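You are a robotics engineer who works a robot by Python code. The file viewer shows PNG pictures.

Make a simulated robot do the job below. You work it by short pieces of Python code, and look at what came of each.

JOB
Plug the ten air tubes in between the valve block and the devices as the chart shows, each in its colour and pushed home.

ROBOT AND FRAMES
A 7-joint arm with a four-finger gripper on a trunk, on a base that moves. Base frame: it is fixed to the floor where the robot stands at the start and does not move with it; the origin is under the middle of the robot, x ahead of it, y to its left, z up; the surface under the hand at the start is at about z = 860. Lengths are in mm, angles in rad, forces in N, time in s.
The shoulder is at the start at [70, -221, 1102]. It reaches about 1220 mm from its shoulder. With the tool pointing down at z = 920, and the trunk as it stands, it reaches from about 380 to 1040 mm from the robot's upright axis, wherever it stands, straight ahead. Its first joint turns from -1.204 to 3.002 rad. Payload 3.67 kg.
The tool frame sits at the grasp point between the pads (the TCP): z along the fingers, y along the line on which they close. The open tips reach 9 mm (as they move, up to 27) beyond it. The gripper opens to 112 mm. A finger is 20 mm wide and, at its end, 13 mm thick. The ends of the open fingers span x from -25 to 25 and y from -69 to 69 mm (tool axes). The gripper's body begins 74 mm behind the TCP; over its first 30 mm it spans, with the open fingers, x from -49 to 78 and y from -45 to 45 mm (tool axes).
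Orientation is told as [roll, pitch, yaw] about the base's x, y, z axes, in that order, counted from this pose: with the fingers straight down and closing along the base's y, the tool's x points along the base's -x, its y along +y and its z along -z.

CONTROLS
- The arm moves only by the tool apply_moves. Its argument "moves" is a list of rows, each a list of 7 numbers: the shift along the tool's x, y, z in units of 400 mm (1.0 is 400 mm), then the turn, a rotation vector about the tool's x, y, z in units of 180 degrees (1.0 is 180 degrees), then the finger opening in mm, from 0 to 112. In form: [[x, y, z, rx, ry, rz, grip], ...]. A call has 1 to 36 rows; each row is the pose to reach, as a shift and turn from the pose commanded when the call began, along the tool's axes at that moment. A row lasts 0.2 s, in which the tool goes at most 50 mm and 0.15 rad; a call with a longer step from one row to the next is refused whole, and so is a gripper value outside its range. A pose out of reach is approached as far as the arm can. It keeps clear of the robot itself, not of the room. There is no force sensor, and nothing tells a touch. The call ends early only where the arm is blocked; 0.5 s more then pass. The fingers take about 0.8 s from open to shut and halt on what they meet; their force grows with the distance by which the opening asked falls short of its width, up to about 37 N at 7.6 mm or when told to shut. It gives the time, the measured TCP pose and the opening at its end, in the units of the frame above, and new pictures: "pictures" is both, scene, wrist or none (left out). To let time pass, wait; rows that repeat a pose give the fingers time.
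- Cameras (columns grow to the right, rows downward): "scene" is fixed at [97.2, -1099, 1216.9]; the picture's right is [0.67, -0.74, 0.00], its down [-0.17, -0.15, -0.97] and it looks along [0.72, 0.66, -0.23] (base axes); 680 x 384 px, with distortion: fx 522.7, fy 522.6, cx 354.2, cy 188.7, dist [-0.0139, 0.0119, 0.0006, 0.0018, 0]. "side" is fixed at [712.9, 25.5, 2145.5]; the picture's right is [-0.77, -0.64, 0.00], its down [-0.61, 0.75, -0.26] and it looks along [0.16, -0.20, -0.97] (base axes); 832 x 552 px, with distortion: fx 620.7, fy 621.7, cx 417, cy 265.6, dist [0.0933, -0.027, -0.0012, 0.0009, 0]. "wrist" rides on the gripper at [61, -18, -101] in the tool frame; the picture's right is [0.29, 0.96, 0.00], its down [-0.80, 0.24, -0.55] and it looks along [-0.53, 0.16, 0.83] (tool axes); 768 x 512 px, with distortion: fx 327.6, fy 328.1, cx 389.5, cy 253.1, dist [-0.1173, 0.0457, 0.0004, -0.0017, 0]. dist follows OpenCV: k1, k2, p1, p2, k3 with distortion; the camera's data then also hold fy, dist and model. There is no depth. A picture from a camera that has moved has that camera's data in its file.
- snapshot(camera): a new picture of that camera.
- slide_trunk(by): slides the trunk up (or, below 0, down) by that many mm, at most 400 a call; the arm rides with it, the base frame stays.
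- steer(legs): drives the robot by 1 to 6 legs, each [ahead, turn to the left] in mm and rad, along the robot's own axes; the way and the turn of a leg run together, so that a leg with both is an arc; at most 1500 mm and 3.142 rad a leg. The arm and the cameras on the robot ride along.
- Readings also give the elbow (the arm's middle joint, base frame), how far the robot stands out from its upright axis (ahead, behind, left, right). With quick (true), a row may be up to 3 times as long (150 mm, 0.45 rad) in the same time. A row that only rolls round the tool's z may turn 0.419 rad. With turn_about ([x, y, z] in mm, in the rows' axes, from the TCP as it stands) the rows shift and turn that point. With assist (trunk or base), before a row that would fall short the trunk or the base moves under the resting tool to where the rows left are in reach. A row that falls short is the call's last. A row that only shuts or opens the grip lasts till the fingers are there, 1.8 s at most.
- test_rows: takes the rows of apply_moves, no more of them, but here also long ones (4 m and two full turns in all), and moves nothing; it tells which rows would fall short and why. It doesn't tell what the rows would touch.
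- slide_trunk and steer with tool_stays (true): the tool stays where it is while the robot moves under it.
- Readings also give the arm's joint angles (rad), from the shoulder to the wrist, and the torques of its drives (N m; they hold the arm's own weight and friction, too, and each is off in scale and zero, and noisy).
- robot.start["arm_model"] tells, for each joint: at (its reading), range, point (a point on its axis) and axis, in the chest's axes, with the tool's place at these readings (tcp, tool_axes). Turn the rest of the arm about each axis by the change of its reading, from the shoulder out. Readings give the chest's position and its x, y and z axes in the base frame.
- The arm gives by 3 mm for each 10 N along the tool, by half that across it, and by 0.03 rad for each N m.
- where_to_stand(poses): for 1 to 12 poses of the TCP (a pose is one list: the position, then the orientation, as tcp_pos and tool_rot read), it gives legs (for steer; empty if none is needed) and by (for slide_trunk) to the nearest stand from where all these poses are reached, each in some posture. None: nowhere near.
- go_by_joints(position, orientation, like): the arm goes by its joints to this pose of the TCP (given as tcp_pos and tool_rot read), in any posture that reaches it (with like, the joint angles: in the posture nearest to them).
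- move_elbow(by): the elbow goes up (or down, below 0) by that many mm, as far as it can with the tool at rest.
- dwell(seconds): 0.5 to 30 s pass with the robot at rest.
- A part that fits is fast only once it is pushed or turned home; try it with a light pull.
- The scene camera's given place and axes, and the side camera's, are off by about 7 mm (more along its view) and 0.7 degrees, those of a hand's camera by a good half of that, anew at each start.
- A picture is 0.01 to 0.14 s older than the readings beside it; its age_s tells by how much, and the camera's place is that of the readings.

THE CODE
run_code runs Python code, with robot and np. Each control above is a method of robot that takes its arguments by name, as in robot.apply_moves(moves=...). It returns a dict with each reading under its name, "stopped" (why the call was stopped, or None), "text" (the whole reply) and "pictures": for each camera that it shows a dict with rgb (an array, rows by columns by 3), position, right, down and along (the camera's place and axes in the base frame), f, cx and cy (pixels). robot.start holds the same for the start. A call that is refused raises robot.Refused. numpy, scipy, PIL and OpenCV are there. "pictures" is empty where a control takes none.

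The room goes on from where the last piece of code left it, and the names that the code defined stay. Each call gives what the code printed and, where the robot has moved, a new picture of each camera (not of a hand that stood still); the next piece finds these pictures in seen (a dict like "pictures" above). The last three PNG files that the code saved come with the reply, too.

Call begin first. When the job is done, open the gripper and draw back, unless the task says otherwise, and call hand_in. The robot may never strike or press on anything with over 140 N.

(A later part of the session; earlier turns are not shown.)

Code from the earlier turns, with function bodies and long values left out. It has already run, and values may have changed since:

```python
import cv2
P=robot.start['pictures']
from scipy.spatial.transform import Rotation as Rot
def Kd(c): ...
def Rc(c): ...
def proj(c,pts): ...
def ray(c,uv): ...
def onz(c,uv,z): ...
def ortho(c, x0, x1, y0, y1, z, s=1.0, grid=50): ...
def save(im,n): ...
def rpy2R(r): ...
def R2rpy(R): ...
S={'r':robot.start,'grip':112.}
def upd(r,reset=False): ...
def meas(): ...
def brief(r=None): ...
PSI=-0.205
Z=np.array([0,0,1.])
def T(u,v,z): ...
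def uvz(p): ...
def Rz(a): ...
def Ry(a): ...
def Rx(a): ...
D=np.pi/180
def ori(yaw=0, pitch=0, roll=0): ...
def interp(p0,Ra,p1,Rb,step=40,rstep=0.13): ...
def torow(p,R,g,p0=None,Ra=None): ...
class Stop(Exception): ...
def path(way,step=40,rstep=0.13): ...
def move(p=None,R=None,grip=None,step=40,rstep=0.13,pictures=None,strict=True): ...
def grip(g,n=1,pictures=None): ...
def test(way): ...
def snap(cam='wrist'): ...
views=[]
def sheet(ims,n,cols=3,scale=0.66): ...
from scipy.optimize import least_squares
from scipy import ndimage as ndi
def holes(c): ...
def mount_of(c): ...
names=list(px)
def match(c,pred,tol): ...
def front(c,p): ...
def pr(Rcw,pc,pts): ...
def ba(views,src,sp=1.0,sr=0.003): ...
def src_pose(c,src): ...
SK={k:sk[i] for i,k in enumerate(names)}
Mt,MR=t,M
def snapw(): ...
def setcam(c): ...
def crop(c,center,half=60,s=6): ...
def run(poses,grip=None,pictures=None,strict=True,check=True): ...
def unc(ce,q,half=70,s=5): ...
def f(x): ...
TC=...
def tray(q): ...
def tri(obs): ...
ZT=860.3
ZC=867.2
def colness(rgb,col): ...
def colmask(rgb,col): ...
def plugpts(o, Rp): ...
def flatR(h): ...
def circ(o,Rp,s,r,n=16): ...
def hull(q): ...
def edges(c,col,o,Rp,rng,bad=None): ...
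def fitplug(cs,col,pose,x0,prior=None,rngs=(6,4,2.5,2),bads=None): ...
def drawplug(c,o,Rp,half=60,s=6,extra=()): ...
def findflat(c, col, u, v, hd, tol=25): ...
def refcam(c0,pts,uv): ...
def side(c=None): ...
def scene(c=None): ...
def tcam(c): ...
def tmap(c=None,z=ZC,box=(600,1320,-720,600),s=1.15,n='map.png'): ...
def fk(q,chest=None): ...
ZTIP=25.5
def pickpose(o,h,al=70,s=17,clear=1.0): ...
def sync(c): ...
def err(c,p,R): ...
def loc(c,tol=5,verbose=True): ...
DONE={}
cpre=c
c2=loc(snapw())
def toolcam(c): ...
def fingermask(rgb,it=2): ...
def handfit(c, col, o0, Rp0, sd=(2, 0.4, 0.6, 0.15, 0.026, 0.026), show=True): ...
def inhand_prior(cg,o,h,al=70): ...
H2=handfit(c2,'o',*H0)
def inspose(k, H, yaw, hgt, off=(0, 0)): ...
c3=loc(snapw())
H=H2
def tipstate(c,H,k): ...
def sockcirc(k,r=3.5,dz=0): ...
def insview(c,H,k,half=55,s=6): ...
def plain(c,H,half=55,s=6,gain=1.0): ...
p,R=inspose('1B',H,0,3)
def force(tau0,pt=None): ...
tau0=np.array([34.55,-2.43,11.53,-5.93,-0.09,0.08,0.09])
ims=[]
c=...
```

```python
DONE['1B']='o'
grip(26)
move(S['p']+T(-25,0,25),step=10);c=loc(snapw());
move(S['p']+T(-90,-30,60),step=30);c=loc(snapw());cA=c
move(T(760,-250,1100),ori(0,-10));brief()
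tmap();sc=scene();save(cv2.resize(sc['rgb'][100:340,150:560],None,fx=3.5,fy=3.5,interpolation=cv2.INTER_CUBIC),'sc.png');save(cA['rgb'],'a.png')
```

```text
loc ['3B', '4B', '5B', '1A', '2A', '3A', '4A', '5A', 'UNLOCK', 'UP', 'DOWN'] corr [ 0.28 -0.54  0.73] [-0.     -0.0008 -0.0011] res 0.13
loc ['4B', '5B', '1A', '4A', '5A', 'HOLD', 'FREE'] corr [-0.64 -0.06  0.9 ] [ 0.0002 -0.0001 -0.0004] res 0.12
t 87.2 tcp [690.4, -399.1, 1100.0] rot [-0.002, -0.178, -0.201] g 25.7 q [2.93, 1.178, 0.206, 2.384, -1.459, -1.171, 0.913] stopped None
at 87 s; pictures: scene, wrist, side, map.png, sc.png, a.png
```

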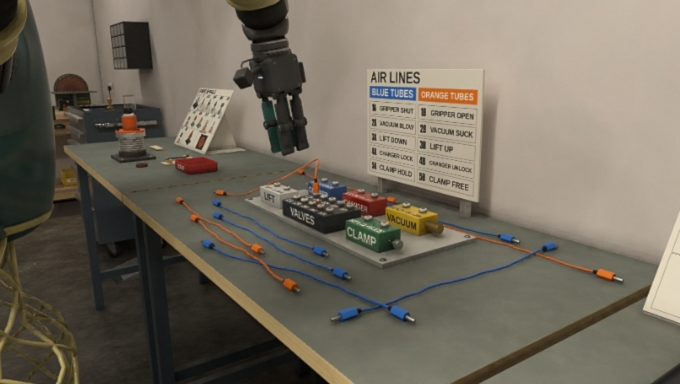

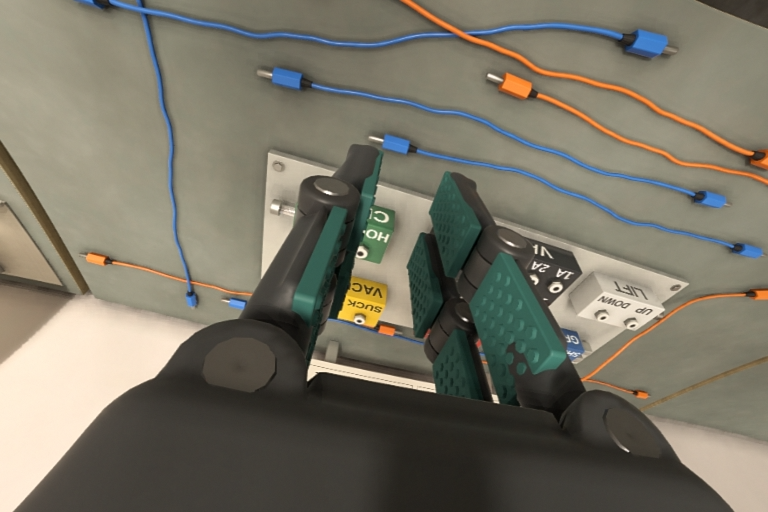

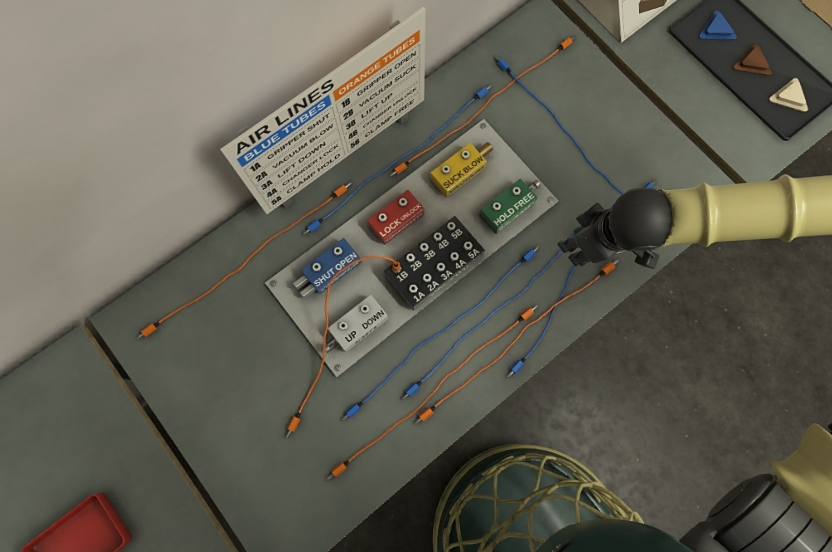

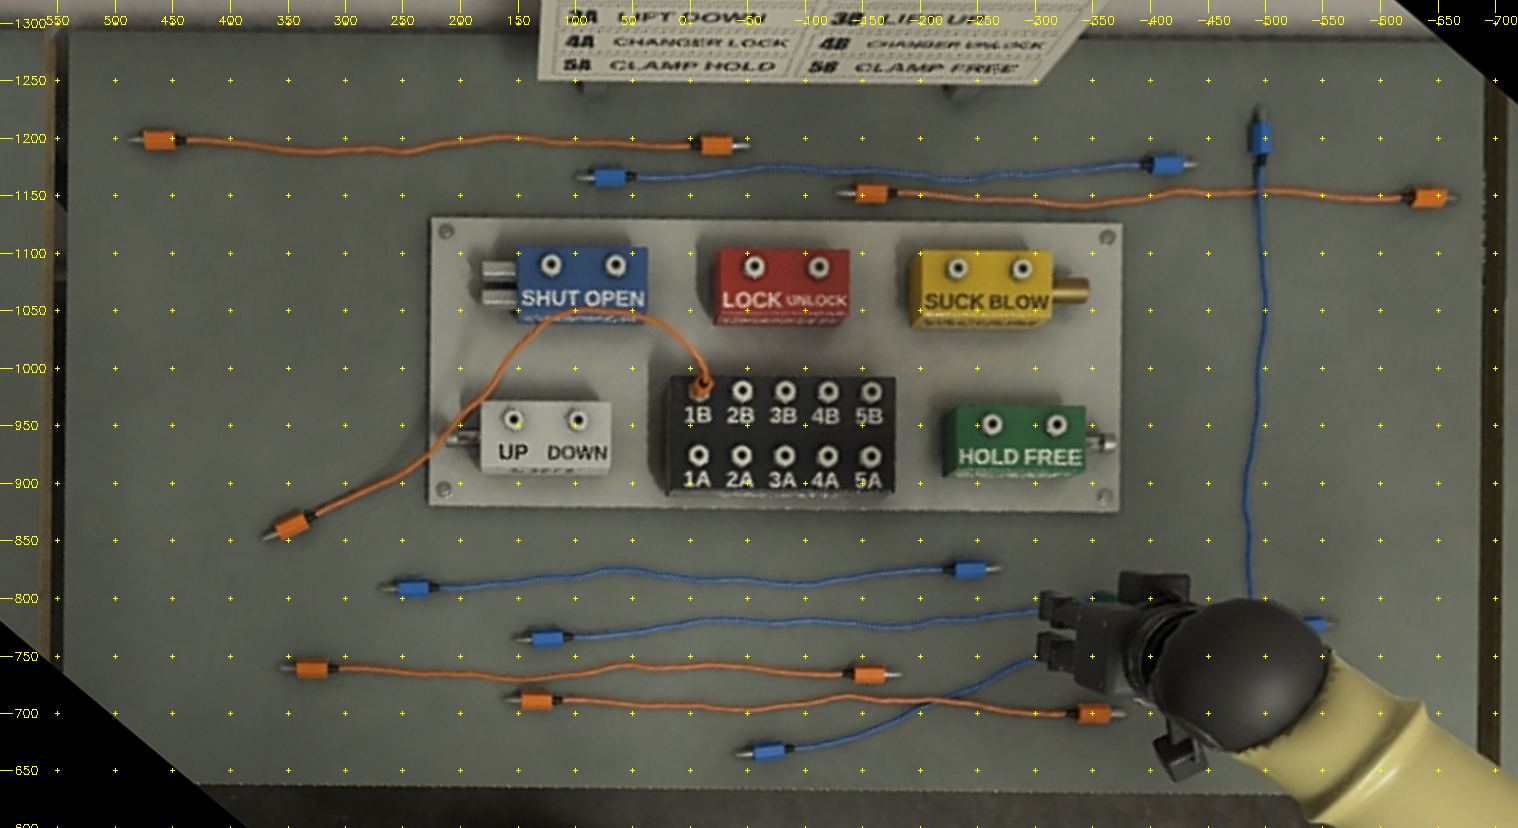

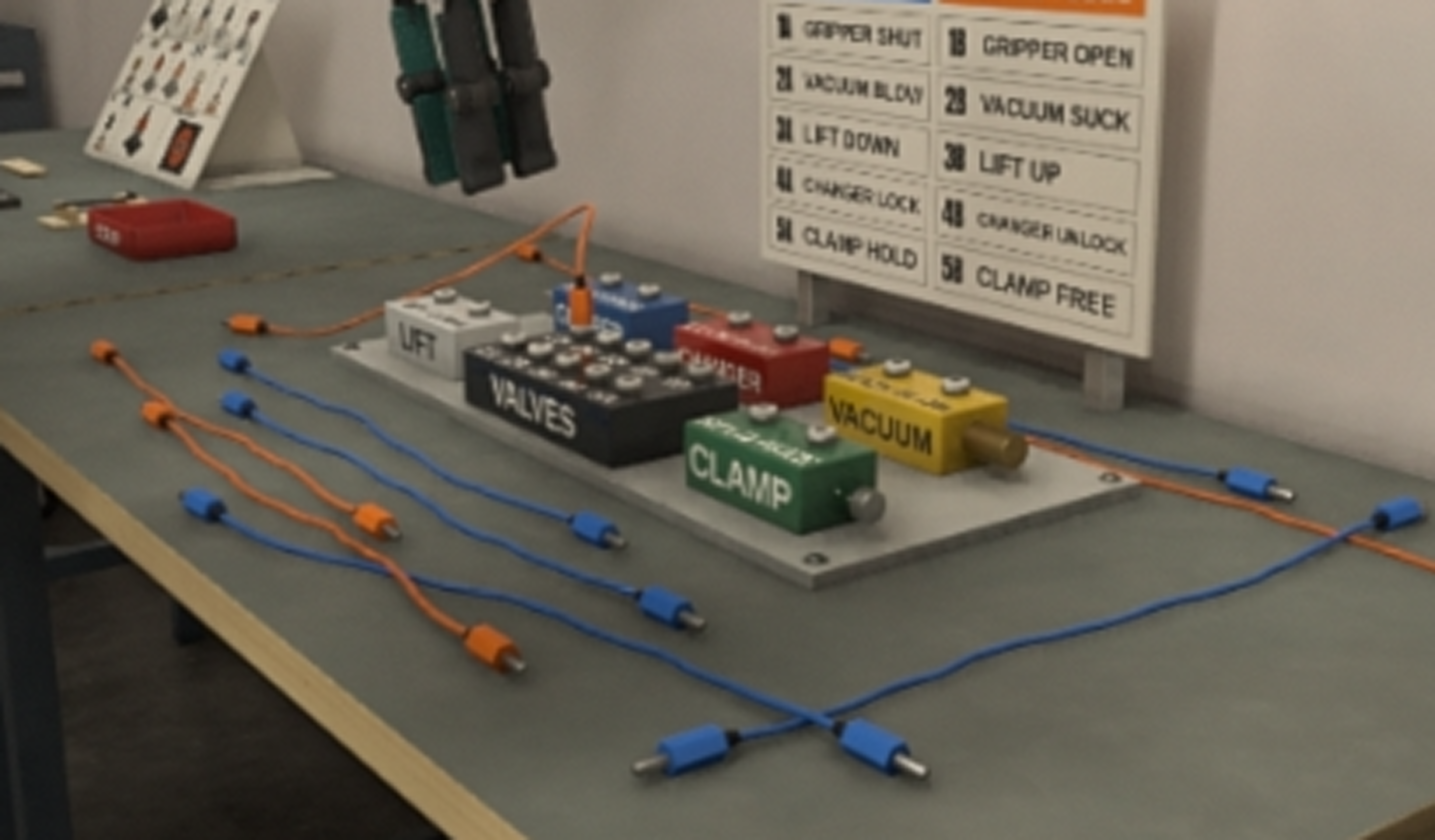

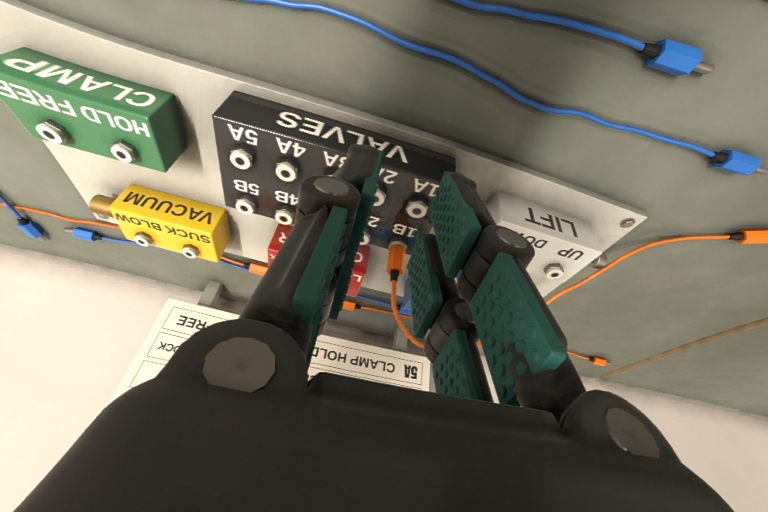

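```python
p_,e=tri([(cpre,(268,181)),(c2,(276,322))]) if False else (None,None)
p_,e=tri([(c2,(95,270)),(c3,(441,196)),(views[14],(579,127))]);print('block corner',uvz(p_).round(1),e)
p_,e=tri([(c2,(230,95)),(c3,(119,101)),(views[1],(258,87))]);print('block corner',uvz(p_).round(1),e)
def boxpts(x0,x1,y0,y1,z0,z1,h=6):
    g=[np.linspace(a,b,max(2,int(np.ceil((b-a)/h))+1)) for a,b in((x0,x1),(y0,y1),(z0,z1))]
    G=np.stack(np.meshgrid(*g,indexing='ij'),-1).reshape(-1,3)
    on=((G==[x0,y0,z0])|(G==[x1,y1,z1])).any(1);return G[on]
def handparts(g):
    P_={}
    P_['finger']=(np.vstack([boxpts(xa,xb,ya,yb,-22,ZTIP,4) for xa,xb in((-25,-5),(5,25)) for ya,yb in((g/2,g/2+13),(-g/2-13,-g/2))]),0)
    P_['knuckle']=(boxpts(-26,26,-max(g/2+19,38),max(g/2+19,38),-74,-20),0)
    P_['body']=(np.vstack([boxpts(-37,37,-45,45,-137,-74),boxpts(-49,-37,-20,20,-125,-85)]),0)
    P_['cam']=(np.array([[66,-20,-110.]]),26)
    P_['flange']=(np.array([[0,0,z] for z in(-140,-155,-170,-185.)]),34)
    P_['wrist']=(np.array([[0,0,-221.5]]),47)
    return P_
BT=912.5
BOX={'table':(630,1295,-1500,1500,800,ZT),'plate':(878,1132,-375,228,800,869),'valve':(889,986,-164,20,800,BT),'wall':(1288,1400,-1500,1500,800,2500),'sign':(1225,1300,-300,135,860,1250)}
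for nm,a,b in(('grip','SHUT','OPEN'),('chg','LOCK','UNLOCK'),('vac','SUCK','BLOW'),('lift','UP','DOWN'),('clamp','HOLD','FREE')):
    m=uvz((SK[a]+SK[b])/2);BOX[nm]=(m[0]-38,m[0]+18,m[1]-54,m[1]+54,800,BT)
    if nm!='chg':
        sg=1 if m[1]>0 else -1;BOX[nm+'rod']=(m[0]-30,m[0]+10,min(m[1],m[1]+sg*88),max(m[1],m[1]+sg*88),800,903)
def clearance(p,R,g=24,skip=(),top=4):
    B=dict(BOX)
    for k in names:
        if k in skip: continue
        m=uvz(SK[k]);B[k]=(m[0]-8,m[0]+8,m[1]-8,m[1]+8,800,957 if k in DONE else 919.3)
    out=[]
    for pn,(pts,rad) in handparts(g).items():
        q=uvz(pts@R.T+p)
        for bn,b in B.items():
            if bn in skip or (pn,bn) in skip: continue
            d=np.maximum(np.array(b[0::2])-q,q-np.array(b[1::2]))
            sd=np.linalg.norm(np.maximum(d,0),axis=1)+np.minimum(d.max(1),0)
            out.append((round(float(sd.min()-rad),1),pn,bn))
    return sorted(out)[:top]
hd=115;o=T(860,358,ZC)
for al in(70,66,63,60):
    p,R=pickpose(o,PSI+hd*D,al,18);print(al,clearance(p,R,skip=[('finger','table')]))
print(S['r']['elbow'])
p,R=pickpose(o,PSI+hd*D,65,18)
print(test(path([(T(780,-50,1100),ori(-20,0)),(T(780,250,1080),ori(-60,30)),(p+[0,0,100],R),(p,R)]))['text'])
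# the sign's place
for q in[(367,69),(484,69),(478,201),(368,173)]: pass
sP=side(P['side']);cP=scene(P['scene'])
for a,b in[((221,149),(367,69)),((425,7),(484,69)),((424,100),(478,202)),((267,214),(368,173))]:
    p_,e=tri([(sP,a),(cP,b)]);print(uvz(p_).round(),e)
```

```text
block corner [981.4  24.1 911.4] [array([-3.1,  4.9]), array([-9.9, -3.1]), array([8.4, 0.6])]
block corner [ 981.5 -165.4  909.7] [array([-1.4, -0.7]), array([ 0.2, -1.1]), array([-0.2, -1. ])]
70 [(-10.3, 'body', 'liftrod'), (3.0, 'flange', 'lift'), (4.3, 'flange', 'UP'), (4.3, 'wrist', 'UP')]
66 [(-4.7, 'body', 'liftrod'), (9.5, 'body', 'lift'), (14.5, 'flange', 'liftrod'), (15.4, 'flange', 'lift')]
63 [(0.7, 'body', 'liftrod'), (16.7, 'body', 'lift'), (20.8, 'knuckle', 'table'), (21.8, 'flange', 'liftrod')]
60 [(7.6, 'body', 'liftrod'), (22.9, 'knuckle', 'table'), (23.3, 'body', 'lift'), (27.8, 'body', 'plate')]
[265.5, -651.4, 1445.1]
every row is in reach
[1234.  133. 1211.] [array([0.1, 0.3]), array([ 0.2, -0.1])]
[1230. -287. 1209.] [array([ 0. , -0.1]), array([-0.1,  0. ])]
[1228. -287.  911.] [array([ 0. , -0.7]), array([-0.5,  0.3])]
[1232.  132.  913.] [array([-0.1, -0.9]), array([-0.6,  0.2])]
at 87 s; pictures: scene, wrist, side
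```

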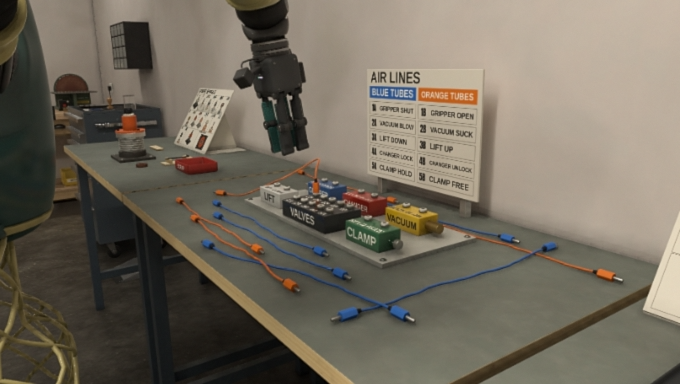

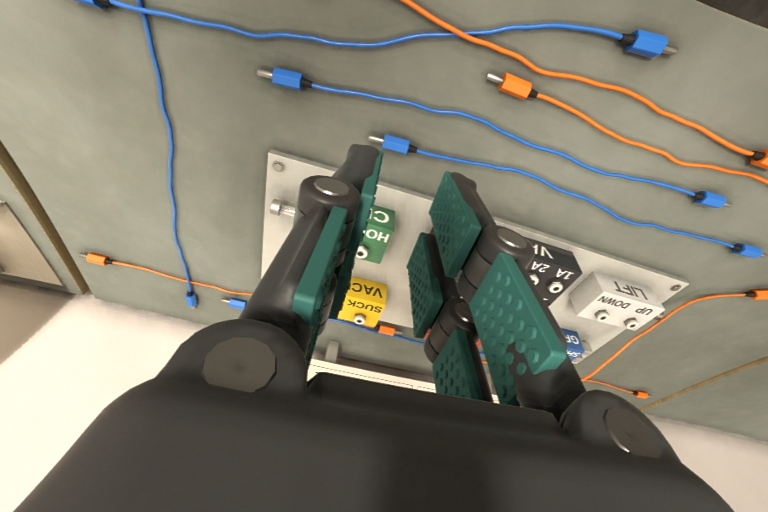

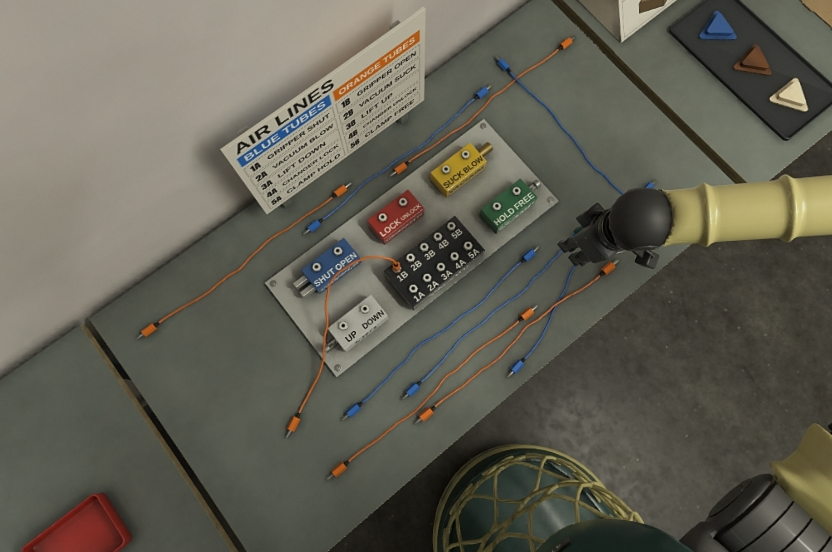

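```python
def ncc(a,b): a=a-a.mean();b=b-b.mean();return (a*b).sum()/np.sqrt((a*a).sum()*(b*b).sum())
for (ca,cb,box) in[(views[13],c2,(940,958,-90,10)),(views[14],views[4],(1038,1058,-110,-30))]:
    print([(z,round(ncc(*[ortho(tcam(c),*box,z,3,0)[...,1].astype(float) for c in(ca,cb)]),2)) for z in np.arange(908,915,.5)])
def go(way,grip=None,step=40,rstep=0.12,minclear=15,skip=(),g=None):
    ps=path(way,step,rstep)
    worst=min((clearance(p,R,S['grip'] if grip is None else max(grip,S['grip']),skip,1)[0]+(i,) for i,(p,R) in enumerate(ps)))
    if worst[0]<minclear: print('too close',worst,len(ps));raise Stop()
    return run(ps,grip)
p,R=pickpose(o,PSI+hd*D,60,18.5)
go([(T(780,-50,1100),ori(-20,0)),(T(780,250,1080),ori(-60,30)),(p+[0,0,100],R),(p+[0,0,45],R)],grip=44);brief();print(S['r']['elbow'])
c=loc(snapw());o,h=findflat(c,'o',865,347,hd);save(drawplug(c,o,flatR(h)),'a.png')
```

```text
[(np.float64(908.0), np.float64(0.14)), (np.float64(908.5), np.float64(0.23)), (np.float64(909.0), np.float64(0.38)), (np.float64(909.5), np.float64(0.57)), (np.float64(910.0), np.float64(0.76)), (np.float64(910.5), np.float64(0.9)), (np.float64(911.0), np.float64(0.92)), (np.float64(911.5), np.float64(0.81)), (np.float64(912.0), np.float64(0.62)), (np.float64(912.5), np.float64(0.42)), (np.float64(913.0), np.float64(0.26)), (np.float64(913.5), np.float64(0.15)), (np.float64(914.0), np.float64(0.1)), (np.float64(914.5), np.float64(0.09))]
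[(np.float64(908.0), np.float64(0.49)), (np.float64(908.5), np.float64(0.59)), (np.float64(909.0), np.float64(0.7)), (np.float64(909.5), np.float64(0.81)), (np.float64(910.0), np.float64(0.9)), (np.float64(910.5), np.float64(0.96)), (np.float64(911.0), np.float64(0.98)), (np.float64(911.5), np.float64(0.96)), (np.float64(912.0), np.float64(0.89)), (np.float64(912.5), np.float64(0.8)), (np.float64(913.0), np.float64(0.69)), (np.float64(913.5), np.float64(0.58)), (np.float64(914.0), np.float64(0.49)), (np.float64(914.5), np.float64(0.42))]
t 91.9 tcp [918.5, 149.1, 940.3] rot [-0.012, 1.05, -1.347] g 43.4 q [1.543, 0.384, 1.192, 1.677, -0.435, -0.634, 1.628] stopped None
[734.5, -421.9, 1232.2]
loc: no holes
plug front [856.3 359.  867.2] heading 115.3 res 0.09 75
at 92 s; pictures: scene, wrist, side, a.png
```

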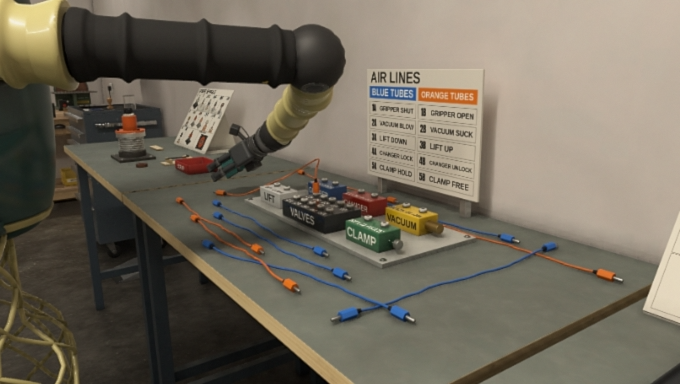

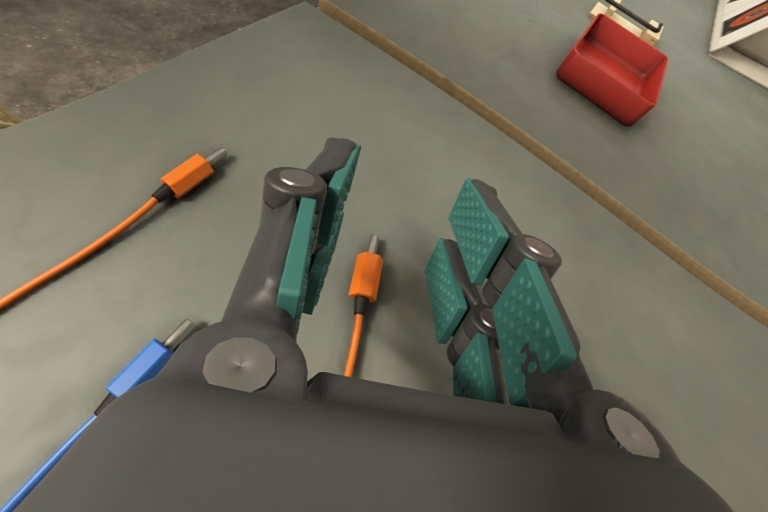

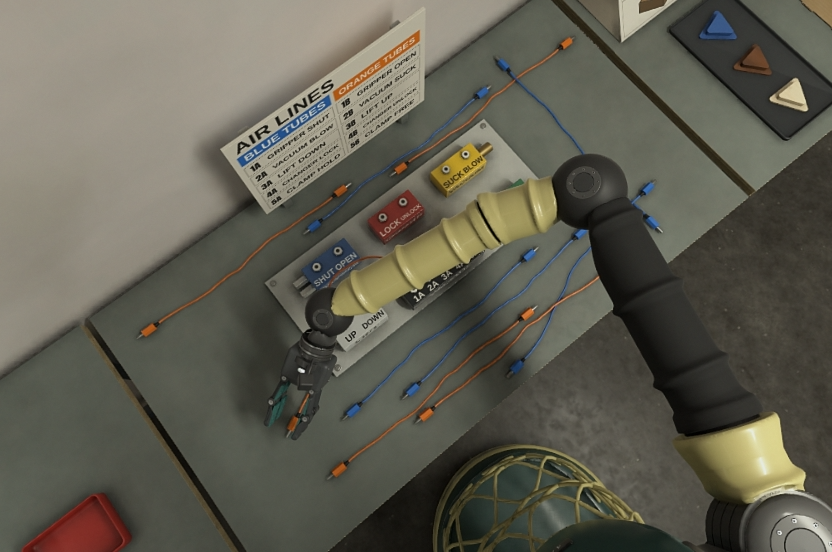

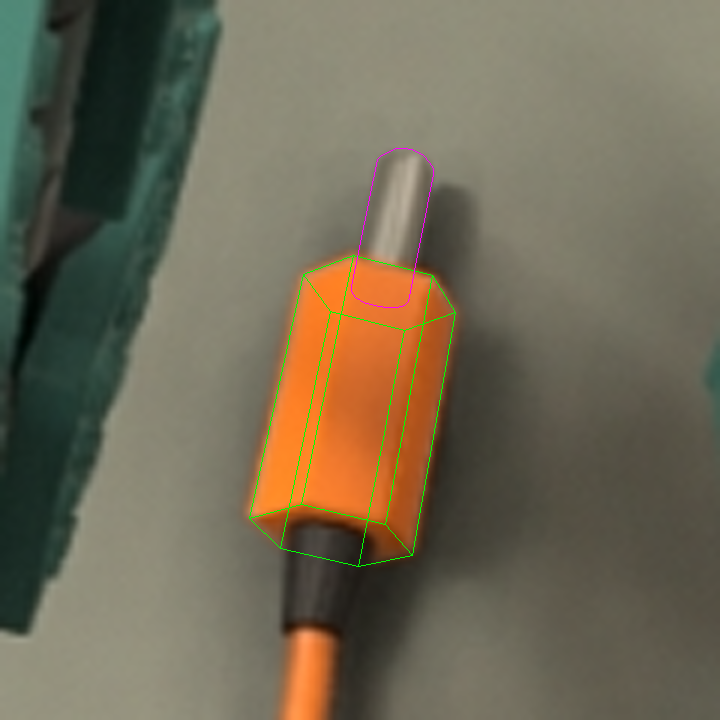

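```python
BT=911.
for k in list(BOX):
    if BOX[k][5]==912.5: BOX[k]=BOX[k][:5]+(BT,)
def fsync(c,k=0.5,apply=True):
    S['p']=S['p']+k*(c['p']-S['p']);S['R']=Rot.from_rotvec(k*Rot.from_matrix(c['R']@S['R'].T).as_rotvec()).as_matrix()@S['R']
def hdg(h): return (h-PSI)/D
G={}
def pick(col,o,h,al=70,s=17,g=26,lift=30):
    ims=[]
    for dz,st in((15,15),(5,5)):
        p,R=pickpose(o,h,al,s);move(p+[0,0,dz],R,grip=g,step=st);c=loc(snapw(),verbose=False)
        m=uvz(o-13*flatR(h)[:,0]);o,h=findflat(c,col,m[0],m[1],hdg(h),tol=10);print(' err',err(c,p+[0,0,dz],R));fsync(c,0.6)
    p,R=pickpose(o,h,al,s);tau0=np.array(S['r']['joint torques'])
    move(p,R,step=3);c=loc(snapw(),verbose=False);print(' err',err(c,p,R),'F',force(tau0))
    if len(c['m'])<3:
        c['p']=(c['p']+S['p'])/2;setcam(c)
    m=uvz(o-13*flatR(h)[:,0]);o,h=findflat(c,col,m[0],m[1],hdg(h),tol=10)
    H0=inhand_prior(c,o,h);ims.append(drawplug(c,o,flatR(h),55,5))
    grip(0);print('width',S['r']['gripper_width'])
    move(S['p']+[0,0,lift],step=10);c=loc(snapw(),verbose=False);print('width',S['r']['gripper_width'])
    H=handfit(c,col,*H0);ims+=[drawplug(toolcam(c),*H,55,5),plain(c,H,55,5)]
    G.update(col=col,H0=H0,H=H,al=al,c=c);sheet(ims,'a.png',3,1)
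fsync(c,0.7)
p,R=pickpose(o,h,60,18.5);print(clearance(p,R,26,skip=[('finger','table')]))
pick('o',o,h,60,18.5)
```

```text
[(8.1, 'body', 'liftrod'), (22.9, 'knuckle', 'table'), (24.3, 'body', 'lift'), (28.0, 'body', 'plate')]
plug front [857.1 359.3 867.2] heading 115.3 res 0.11 87
 err (array([ 0.57,  0.33, -0.86]), array([-0.0047,  0.0012, -0.0034]))
plug front [857.6 359.  867.2] heading 115.0 res 0.18 90
 err (array([ 0.89, -1.23,  0.68]), array([-0.0037,  0.0009, -0.0045]))
 err (array([-0.19, -0.81, -0.34]), array([ 0.0032, -0.0057, -0.0012])) F [ 0.2  0.7 -0.2]
plug front [857.6 359.  867.2] heading 114.8 res 0.12 92
width 16.1
width 16.1
hand: shift [ 0.55 -0.11 -0.03] turn deg [0.3 0.5 0.1] res 0.14 37 tip [-2.470e+00  4.000e-02  5.323e+01]
at 97 s; pictures: scene, wrist, side, a.png
```

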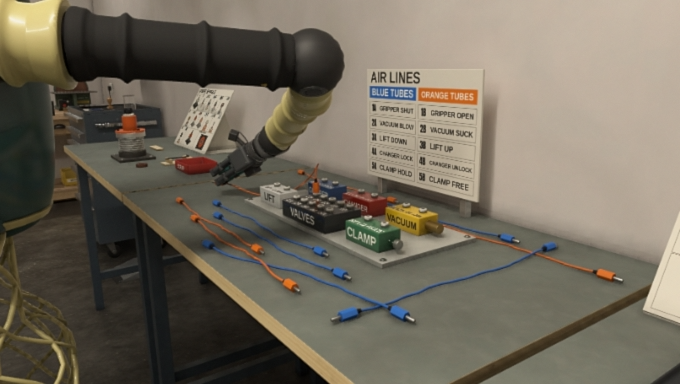

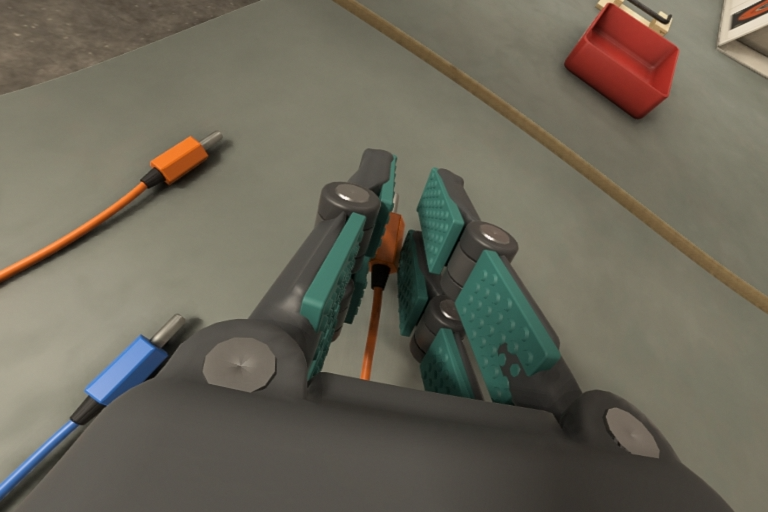

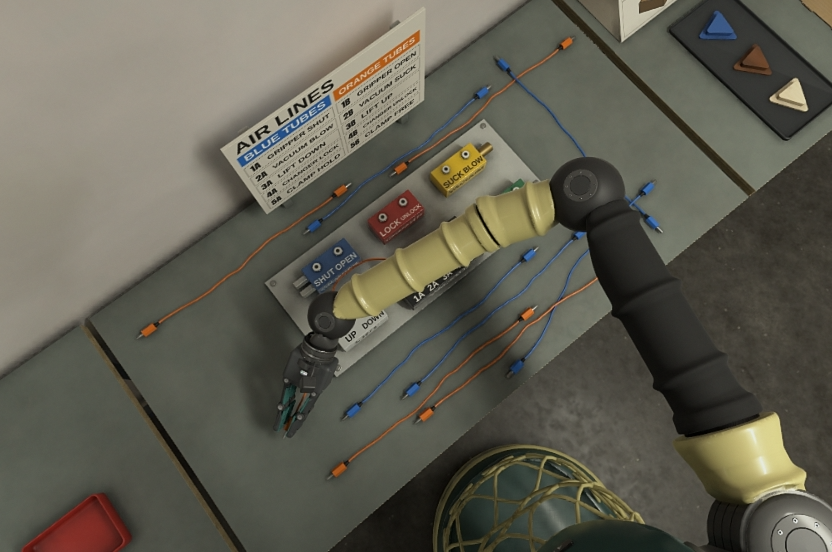

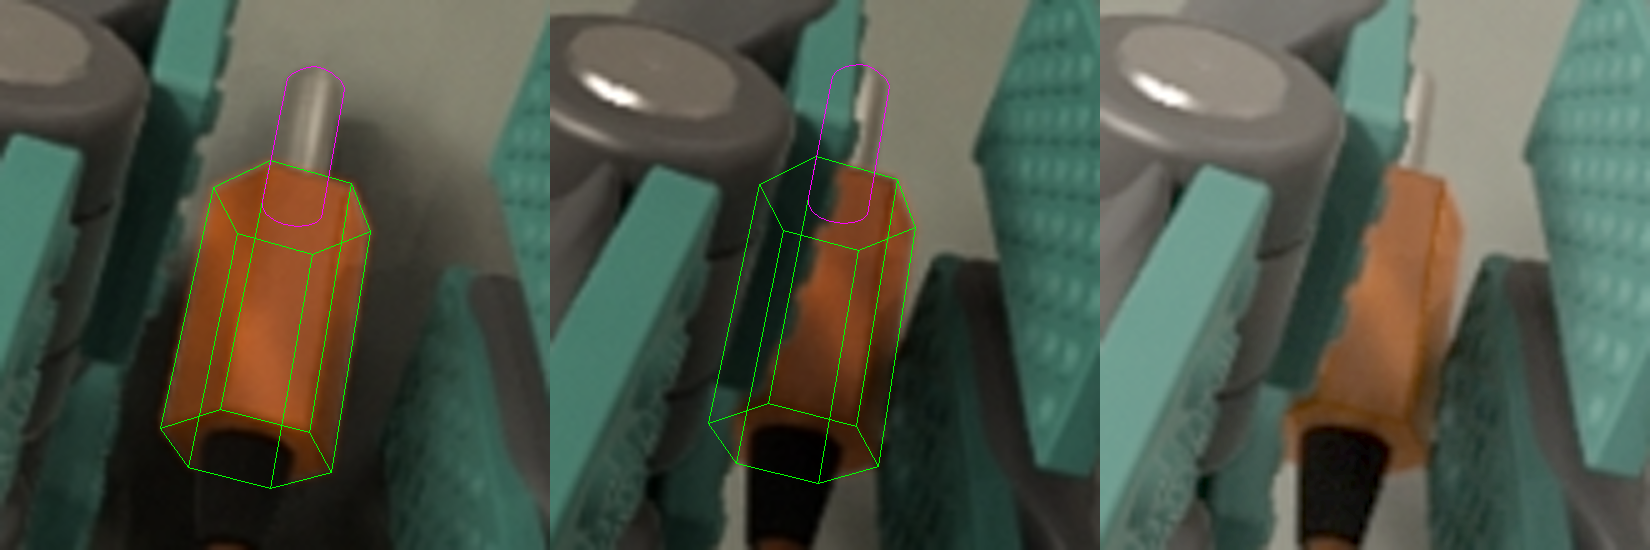

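```python
def holdpose(H,pos,yaw,elev=90):
    # pose that puts the plug's front face at pos, pin 'elev' degrees below level
    o,Rp=H;a=np.arctan2(Rp[0,0],Rp[2,0])/D
    R=ori(yaw,90-a-elev);return np.array(pos)-R@o,R
def inspose(k,H,yaw,hgt,off=(0,0)):
    o,Rp=H;R=holdpose(H,Z,yaw)[1];d=R@Rp[:,0];ax=np.cross(d,-Z);R=Rot.from_rotvec(ax).as_matrix()@R
    return SK[k]+T(off[0],off[1],hgt+16)-R@o,R
H=G['H']
for yaw in(-70,-90):
    print(yaw,clearance(*inspose('OPEN',H,yaw,-16),16,skip=['OPEN']))
way=[holdpose(H,T(900,320,950),-70,30),holdpose(H,T(990,240,985),-75,70),holdpose(H,T(1060,130,985),-80,90),inspose('OPEN',H,-80,25)]
go(way,step=25,rstep=0.1,minclear=10);brief();print(S['r']['elbow'])
c=loc(snapw());print(tipstate(c,H,'OPEN'));H3=handfit(c,'o',*H)
def scv(n='sc.png'):
    sc=scene();save(cv2.resize(sc['rgb'][70:340,150:600],None,fx=3,fy=3,interpolation=cv2.INTER_CUBIC),n)
scv();sheet([drawplug(toolcam(c),*H3,55,5),plain(c,H,55,5)],'a.png',2,1)
```

```text
-70 [(1.5, 'finger', 'SHUT'), (2.8, 'finger', 'grip'), (10.8, 'finger', 'griprod'), (33.8, 'knuckle', 'SHUT')]
-90 [(2.8, 'finger', 'grip'), (4.7, 'finger', 'SHUT'), (10.8, 'finger', 'griprod'), (33.7, 'knuckle', 'SHUT')]
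t 101.4 tcp [1066.0, -122.5, 989.8] rot [0.005, -0.507, -1.603] g 16.1 q [2.149, -0.169, 0.4, 1.431, -0.885, -1.063, 2.361] stopped None
[740.8, -149.7, 1508.9]
loc ['2B', 'SHUT'] corr [ 0.42 -0.97 -0.36] [ 0.0004 -0.0006 -0.0007] res 0.09
(array([ 0.21269136, -0.86051019, 24.97351827]), array([0.12, 0.34]))
hand: shift [-0.08 -0.07 -0.01] turn deg [-2.3  0.7  0.2] res 0.19 34 tip [-2.920e+00 -3.000e-02  5.339e+01]
at 102 s; pictures: scene, wrist, side, sc.png, a.png
```

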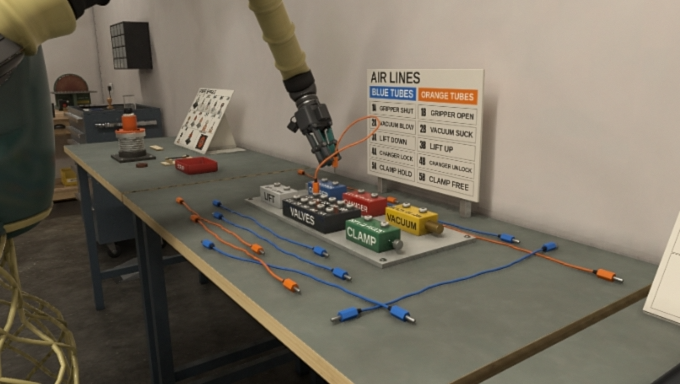

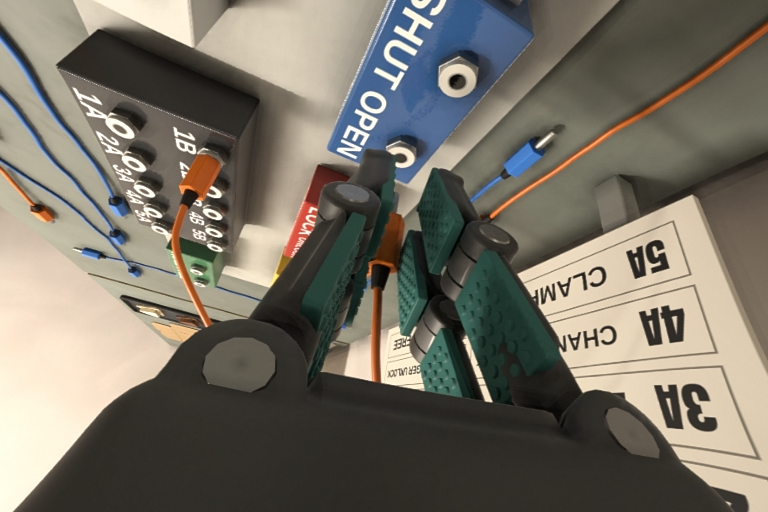

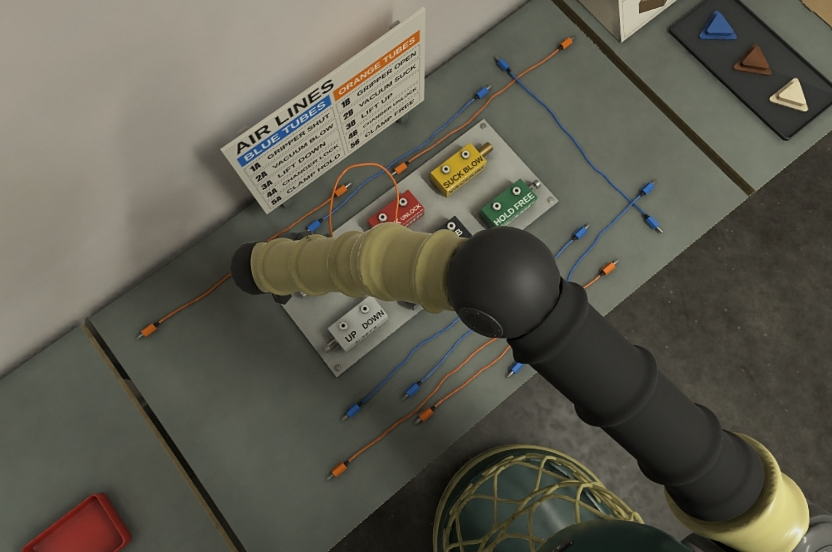

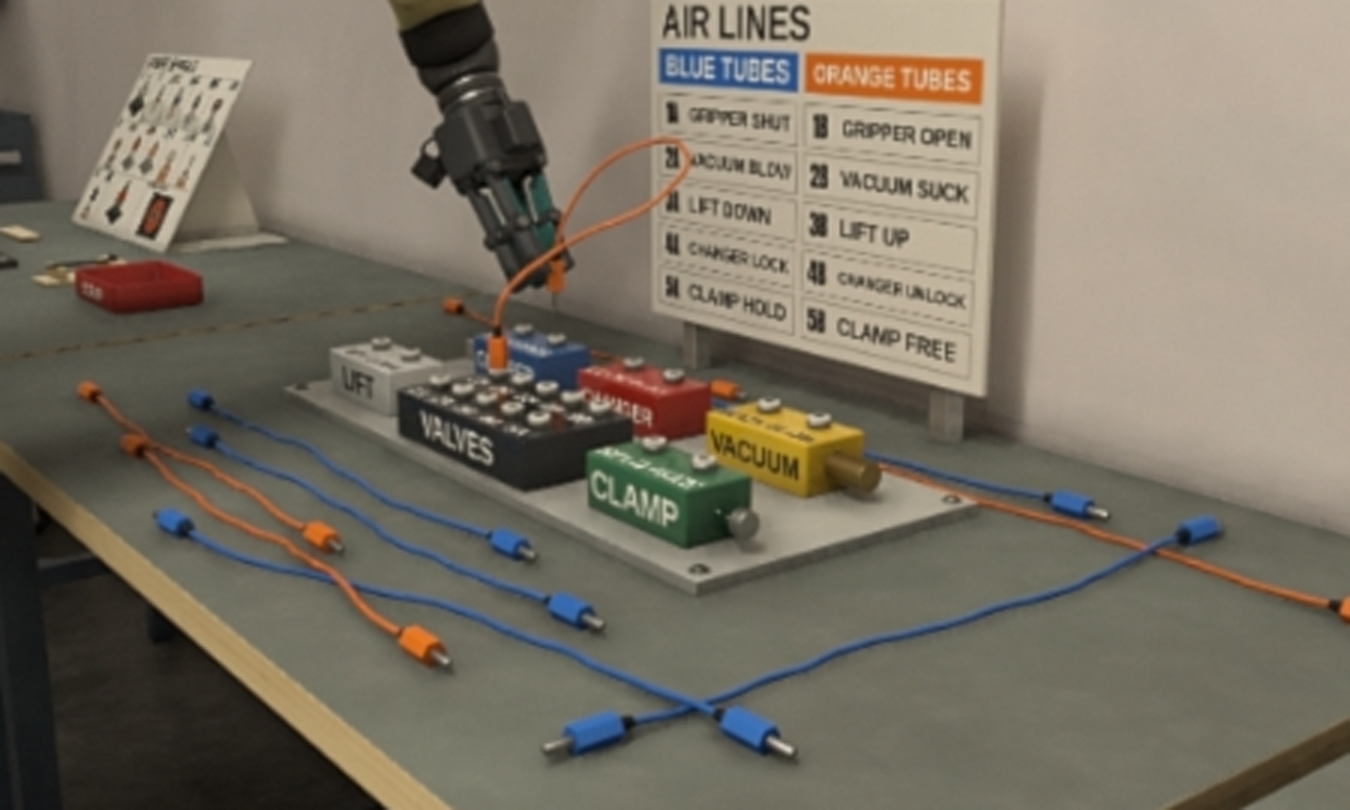

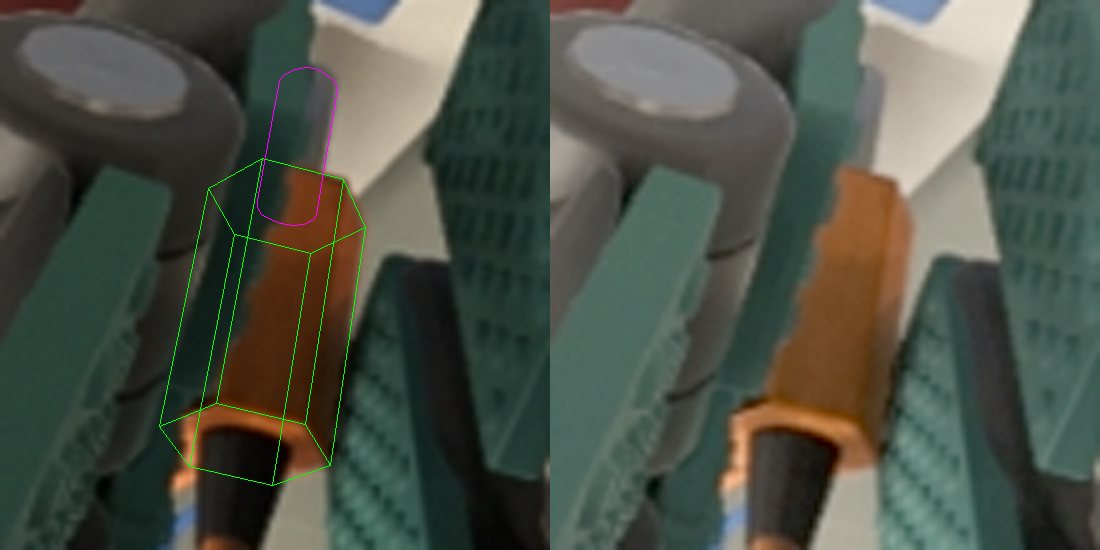

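```python
def holes(c):
    g=cv2.cvtColor(c['rgb'],cv2.COLOR_RGB2GRAY).astype(float)
    out=[]
    for th in(85,60,110,40):
      lab,n=ndi.label(g<th)
      for i,sl in enumerate(ndi.find_objects(lab)):
        if sl[0].stop-sl[0].start>45 or sl[1].stop-sl[1].start>45: continue
        m=lab[sl]==i+1;a=m.sum()
        if a<10 or a>900: continue
        y0,y1,x0,x1=sl[0].start-5,sl[0].stop+5,sl[1].start-5,sl[1].stop+5
        if y0<0 or x0<0 or y1>g.shape[0] or x1>g.shape[1]: continue
        mm=lab[y0:y1,x0:x1]==i+1;gg=g[y0:y1,x0:x1]
        ys,xs=np.nonzero(mm);ev=np.linalg.eigvalsh(np.cov(xs,ys))
        k=3 if ev[0]>2.5 else 2
        ring=ndi.binary_dilation(mm,iterations=k)&~ndi.binary_dilation(mm,iterations=k-1)
        if np.percentile(gg[ring],10)<th*1.25: continue
        if np.ptp(c['rgb'][y0:y1,x0:x1][ring].astype(float),axis=1).mean()>45: continue
        if a/(4*np.pi*np.sqrt(max(ev[0]*ev[1],1e-6)))<0.92: continue
        hi=np.percentile(gg[ring],30);lo=np.median(gg[mm])
        w=np.clip((hi-gg)/(hi-lo),0,1);w=np.clip((w-.2)/.6,0,1)*ndi.binary_dilation(mm,iterations=k-1)
        Y,X=np.mgrid[y0:y1,x0:x1]
        e=((w*X).sum()/w.sum(),(w*Y).sum()/w.sum(),w.sum(),4*np.sqrt(ev[1]))
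        if all(np.hypot(e[0]-o[0],e[1]-o[1])>2.5 for o in out): out.append(e)
    return np.array(out).reshape(-1,4)
PLUGR={}
def holearea(c,k):
    q=proj(c,sockcirc(k,3.5));return cv2.contourArea(q.astype('f4'))
def loc(c,tol=5,verbose=True,plugs=True):
    p0,Ra=src_pose({**c,**c['raw']},'avg')
    c['p'],c['R']=p0,Ra;setcam(c)
    c['holes']=Hs=holes(c);m={}
    for k in names:
        if k in DONE or not front(c,SK[k]) or not len(Hs): continue
        d=np.linalg.norm(Hs[:,:2]-proj(c,SK[k])[0],axis=1);j=d.argmin()
        if d[j]<tol and 0.72<Hs[j,2]/holearea(c,k)<1.35: m[k]=Hs[j,:2]
    c['m']=m;e=np.zeros(6);used=[]
    pts=np.array([SK[k] for k in m]).reshape(-1,3);uv=np.array(list(m.values())).reshape(-1,2)
    cand=[k for k in PLUGR if plugs and len(m)<6 and front(c,SK[k]) and np.linalg.norm(SK[k]-c['position'])<300]
    bad=fingermask(c['rgb']) if cand else None
    for it in range(3 if cand else 1):
        A=[];used=[]
        if it>0:
            for k in cand:
                Ee=edges(c,DONE[k],*PLUGR[k],3 if it==1 else 2,bad)
                if len(Ee)>=20:
                    used.append(k);A.append((plugpts(*PLUGR[k]),np.array([x[0] for x in Ee]),np.array([x[1] for x in Ee]),np.array([x[2] for x in Ee])[:,None],np.array([x[3] for x in Ee]),np.array([x[4] for x in Ee])))
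        def f(e):
            R=Rot.from_rotvec(e[3:]).as_matrix()@Ra;p=p0+e[:3];res=[e[:3]/0.7,e[3:]/0.001]
            if len(pts): res.append((pr(MR@R.T,p+R@Mt,pts)-uv).ravel()/0.15)
            for W,i,j,t,pp,n in A:
                q=pr(MR@R.T,p+R@Mt,W);rr=(((1-t)*q[i]+t*q[j]-pp)*n).sum(1)
                res.append(np.tanh(rr/0.8)*0.8/0.3*np.sqrt(4/len(rr)))
            return np.concatenate(res)
        s=least_squares(f,e,loss='soft_l1',x_scale=[1,1,1,.001,.001,.001]);e=s.x
        c['p']=p0+e[:3];c['R']=Rot.from_rotvec(e[3:]).as_matrix()@Ra;setcam(c)
    c['used']=used;c['n']=len(m)+len(used)
    if verbose: print('loc',list(m),used,'corr',np.round(uvz(e[:3]),2))
    return c
def fitseated(cs,k,R0_=None,free=True):
    # pose of a plug standing in socket k: sideways offset, gap over the socket top, roll
    def pose(x):
        a=x[3];return SK[k]+x[:3],np.c_[-Z,[np.cos(a),np.sin(a),0],np.cross(-Z,[np.cos(a),np.sin(a),0])]
    best=None
    for a0 in([np.arctan2(R0_[1,1],R0_[0,1])] if R0_ is not None else [0,0.35,0.7]):
        x,e,n=fitplug(cs,DONE[k],pose,[0,0,0,a0],lambda x:np.r_[x[:2]/0.15,x[2]/3,(x[3]-a0)/0.3],rngs=(4,3,2,2),bads=[fingermask(c['rgb']) for c in cs])
        if n and(best is None or e/n<best[1]/best[2]): best=(x,e,n)
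    if best is None: print(k,'not seen');return None
    x,e,n=best;print(k,'seated: offset',uvz(x[:3]).round(2),'roll',round(x[3]/D%60,1),'res',round(e,2),n)
    return pose(x)
pp=fitseated([c,cA],'1B');PLUGR['1B']=(SK['1B'].copy(),pp[1])
def look(): return loc(snapw(),verbose=False)
def insert(k,yaw,off=(0,0),release=True):
    H=G['H'];col=G['col'];ims=[]
    c=look();fsync(c,0.7)
    p,R=inspose(k,H,yaw,0,off)
    for i in range(4):
        move(p+[0,0,4],R,step=8);c=look();ts=tipstate(c,H,k);print('above',ts[0].round(2),ts[1],c['n']);fsync(c,0.5)
        if i>0 and np.linalg.norm(ts[0][:2]-off)<0.7: break
    ims.append(plain(c,H,45,5));tau0=np.array(S['r']['joint torques'])
    def step(hg):
        move(p+[0,0,hg],R,step=2,strict=False);c=look();F=force(tau0);ts=tipstate(c,H,k)
        o,Rp=handfit_q(c,col,*H);ts2=tipstate(c,(o,Rp),k)
        print(hg,'tip',ts[0].round(2),'refit',ts2[0].round(2),'F',F,'w',S['r']['gripper_width'],'n',c['n'],'slip',(o-H[0]).round(2));ims.append(plain(c,H,45,5));G['c']=c
        return ts2[0][2],F[2],c
    try:
        d,F,c=step(-4)
        if d>-1.5 or F>9: print('NOT ENTERED');move(p+[0,0,5],R,step=3,strict=False);return False
        d,F,c=step(-9)
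        if d>-5.5 or F>12: print('STUCK');return False
        d1,F,c=step(-20)
        d2,F,c=step(-24)
        if d2>-15.2: print('NOT HOME');return False
        d3,F,c=step(-12.5)
        if d3>d2+1.2: print('PULLED UP');return False
        move(p+[0,0,-16.5],R,step=2,strict=False)
        DONE[k]=col;G['Rw']=c['R']@H[1];print(k,'HOME')
        return True
    finally: sheet(ims,'a.png',3,1)
import io,contextlib
def handfit_q(*a,**k):
    with contextlib.redirect_stdout(io.StringIO()): return handfit(*a,**k)
ok=insert('OPEN',-80)
```

```text
1B seated: offset [-0.49 -0.1   0.02] roll 19.7 res 0.16 112
above [ 0.47 -0.89  4.13] [0.02 0.18] 2
above [0.62 0.06 3.08] [0.01 0.22] 3
-4 tip [ 0.24 -0.87 -3.77] refit [ 0.29 -2.35 -3.86] F [ 1.6 -2.1  0.1] w 16.1 n 3 slip [-0.62  0.08  0.48]
-9 tip [ 0.31 -0.95 -8.02] refit [ 0.75 -2.77 -8.13] F [ 1.6 -2.1  3. ] w 16.1 n 2 slip [-0.79  0.2   0.62]
-20 tip [  0.29  -0.99 -16.22] refit [ -0.51  -3.   -16.52] F [-1.8 -2.6  8.8] w 16.1 n 3 slip [-0.69 -0.05  0.83]
-24 tip [  0.32  -1.   -16.69] refit [  0.02  -1.14 -16.58] F [-3.4 -3.9 16.6] w 16.1 n 3 slip [-0.08 -0.13 -0.08]
-12.5 tip [  0.2   -0.77 -16.65] refit [ -0.06  -0.82 -16.56] F [ 0.4 -1.5 -8.1] w 16.1 n 3 slip [-0.01 -0.13 -0.09]
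OPEN HOME
at 110 s; pictures: scene, wrist, side, a.png
```

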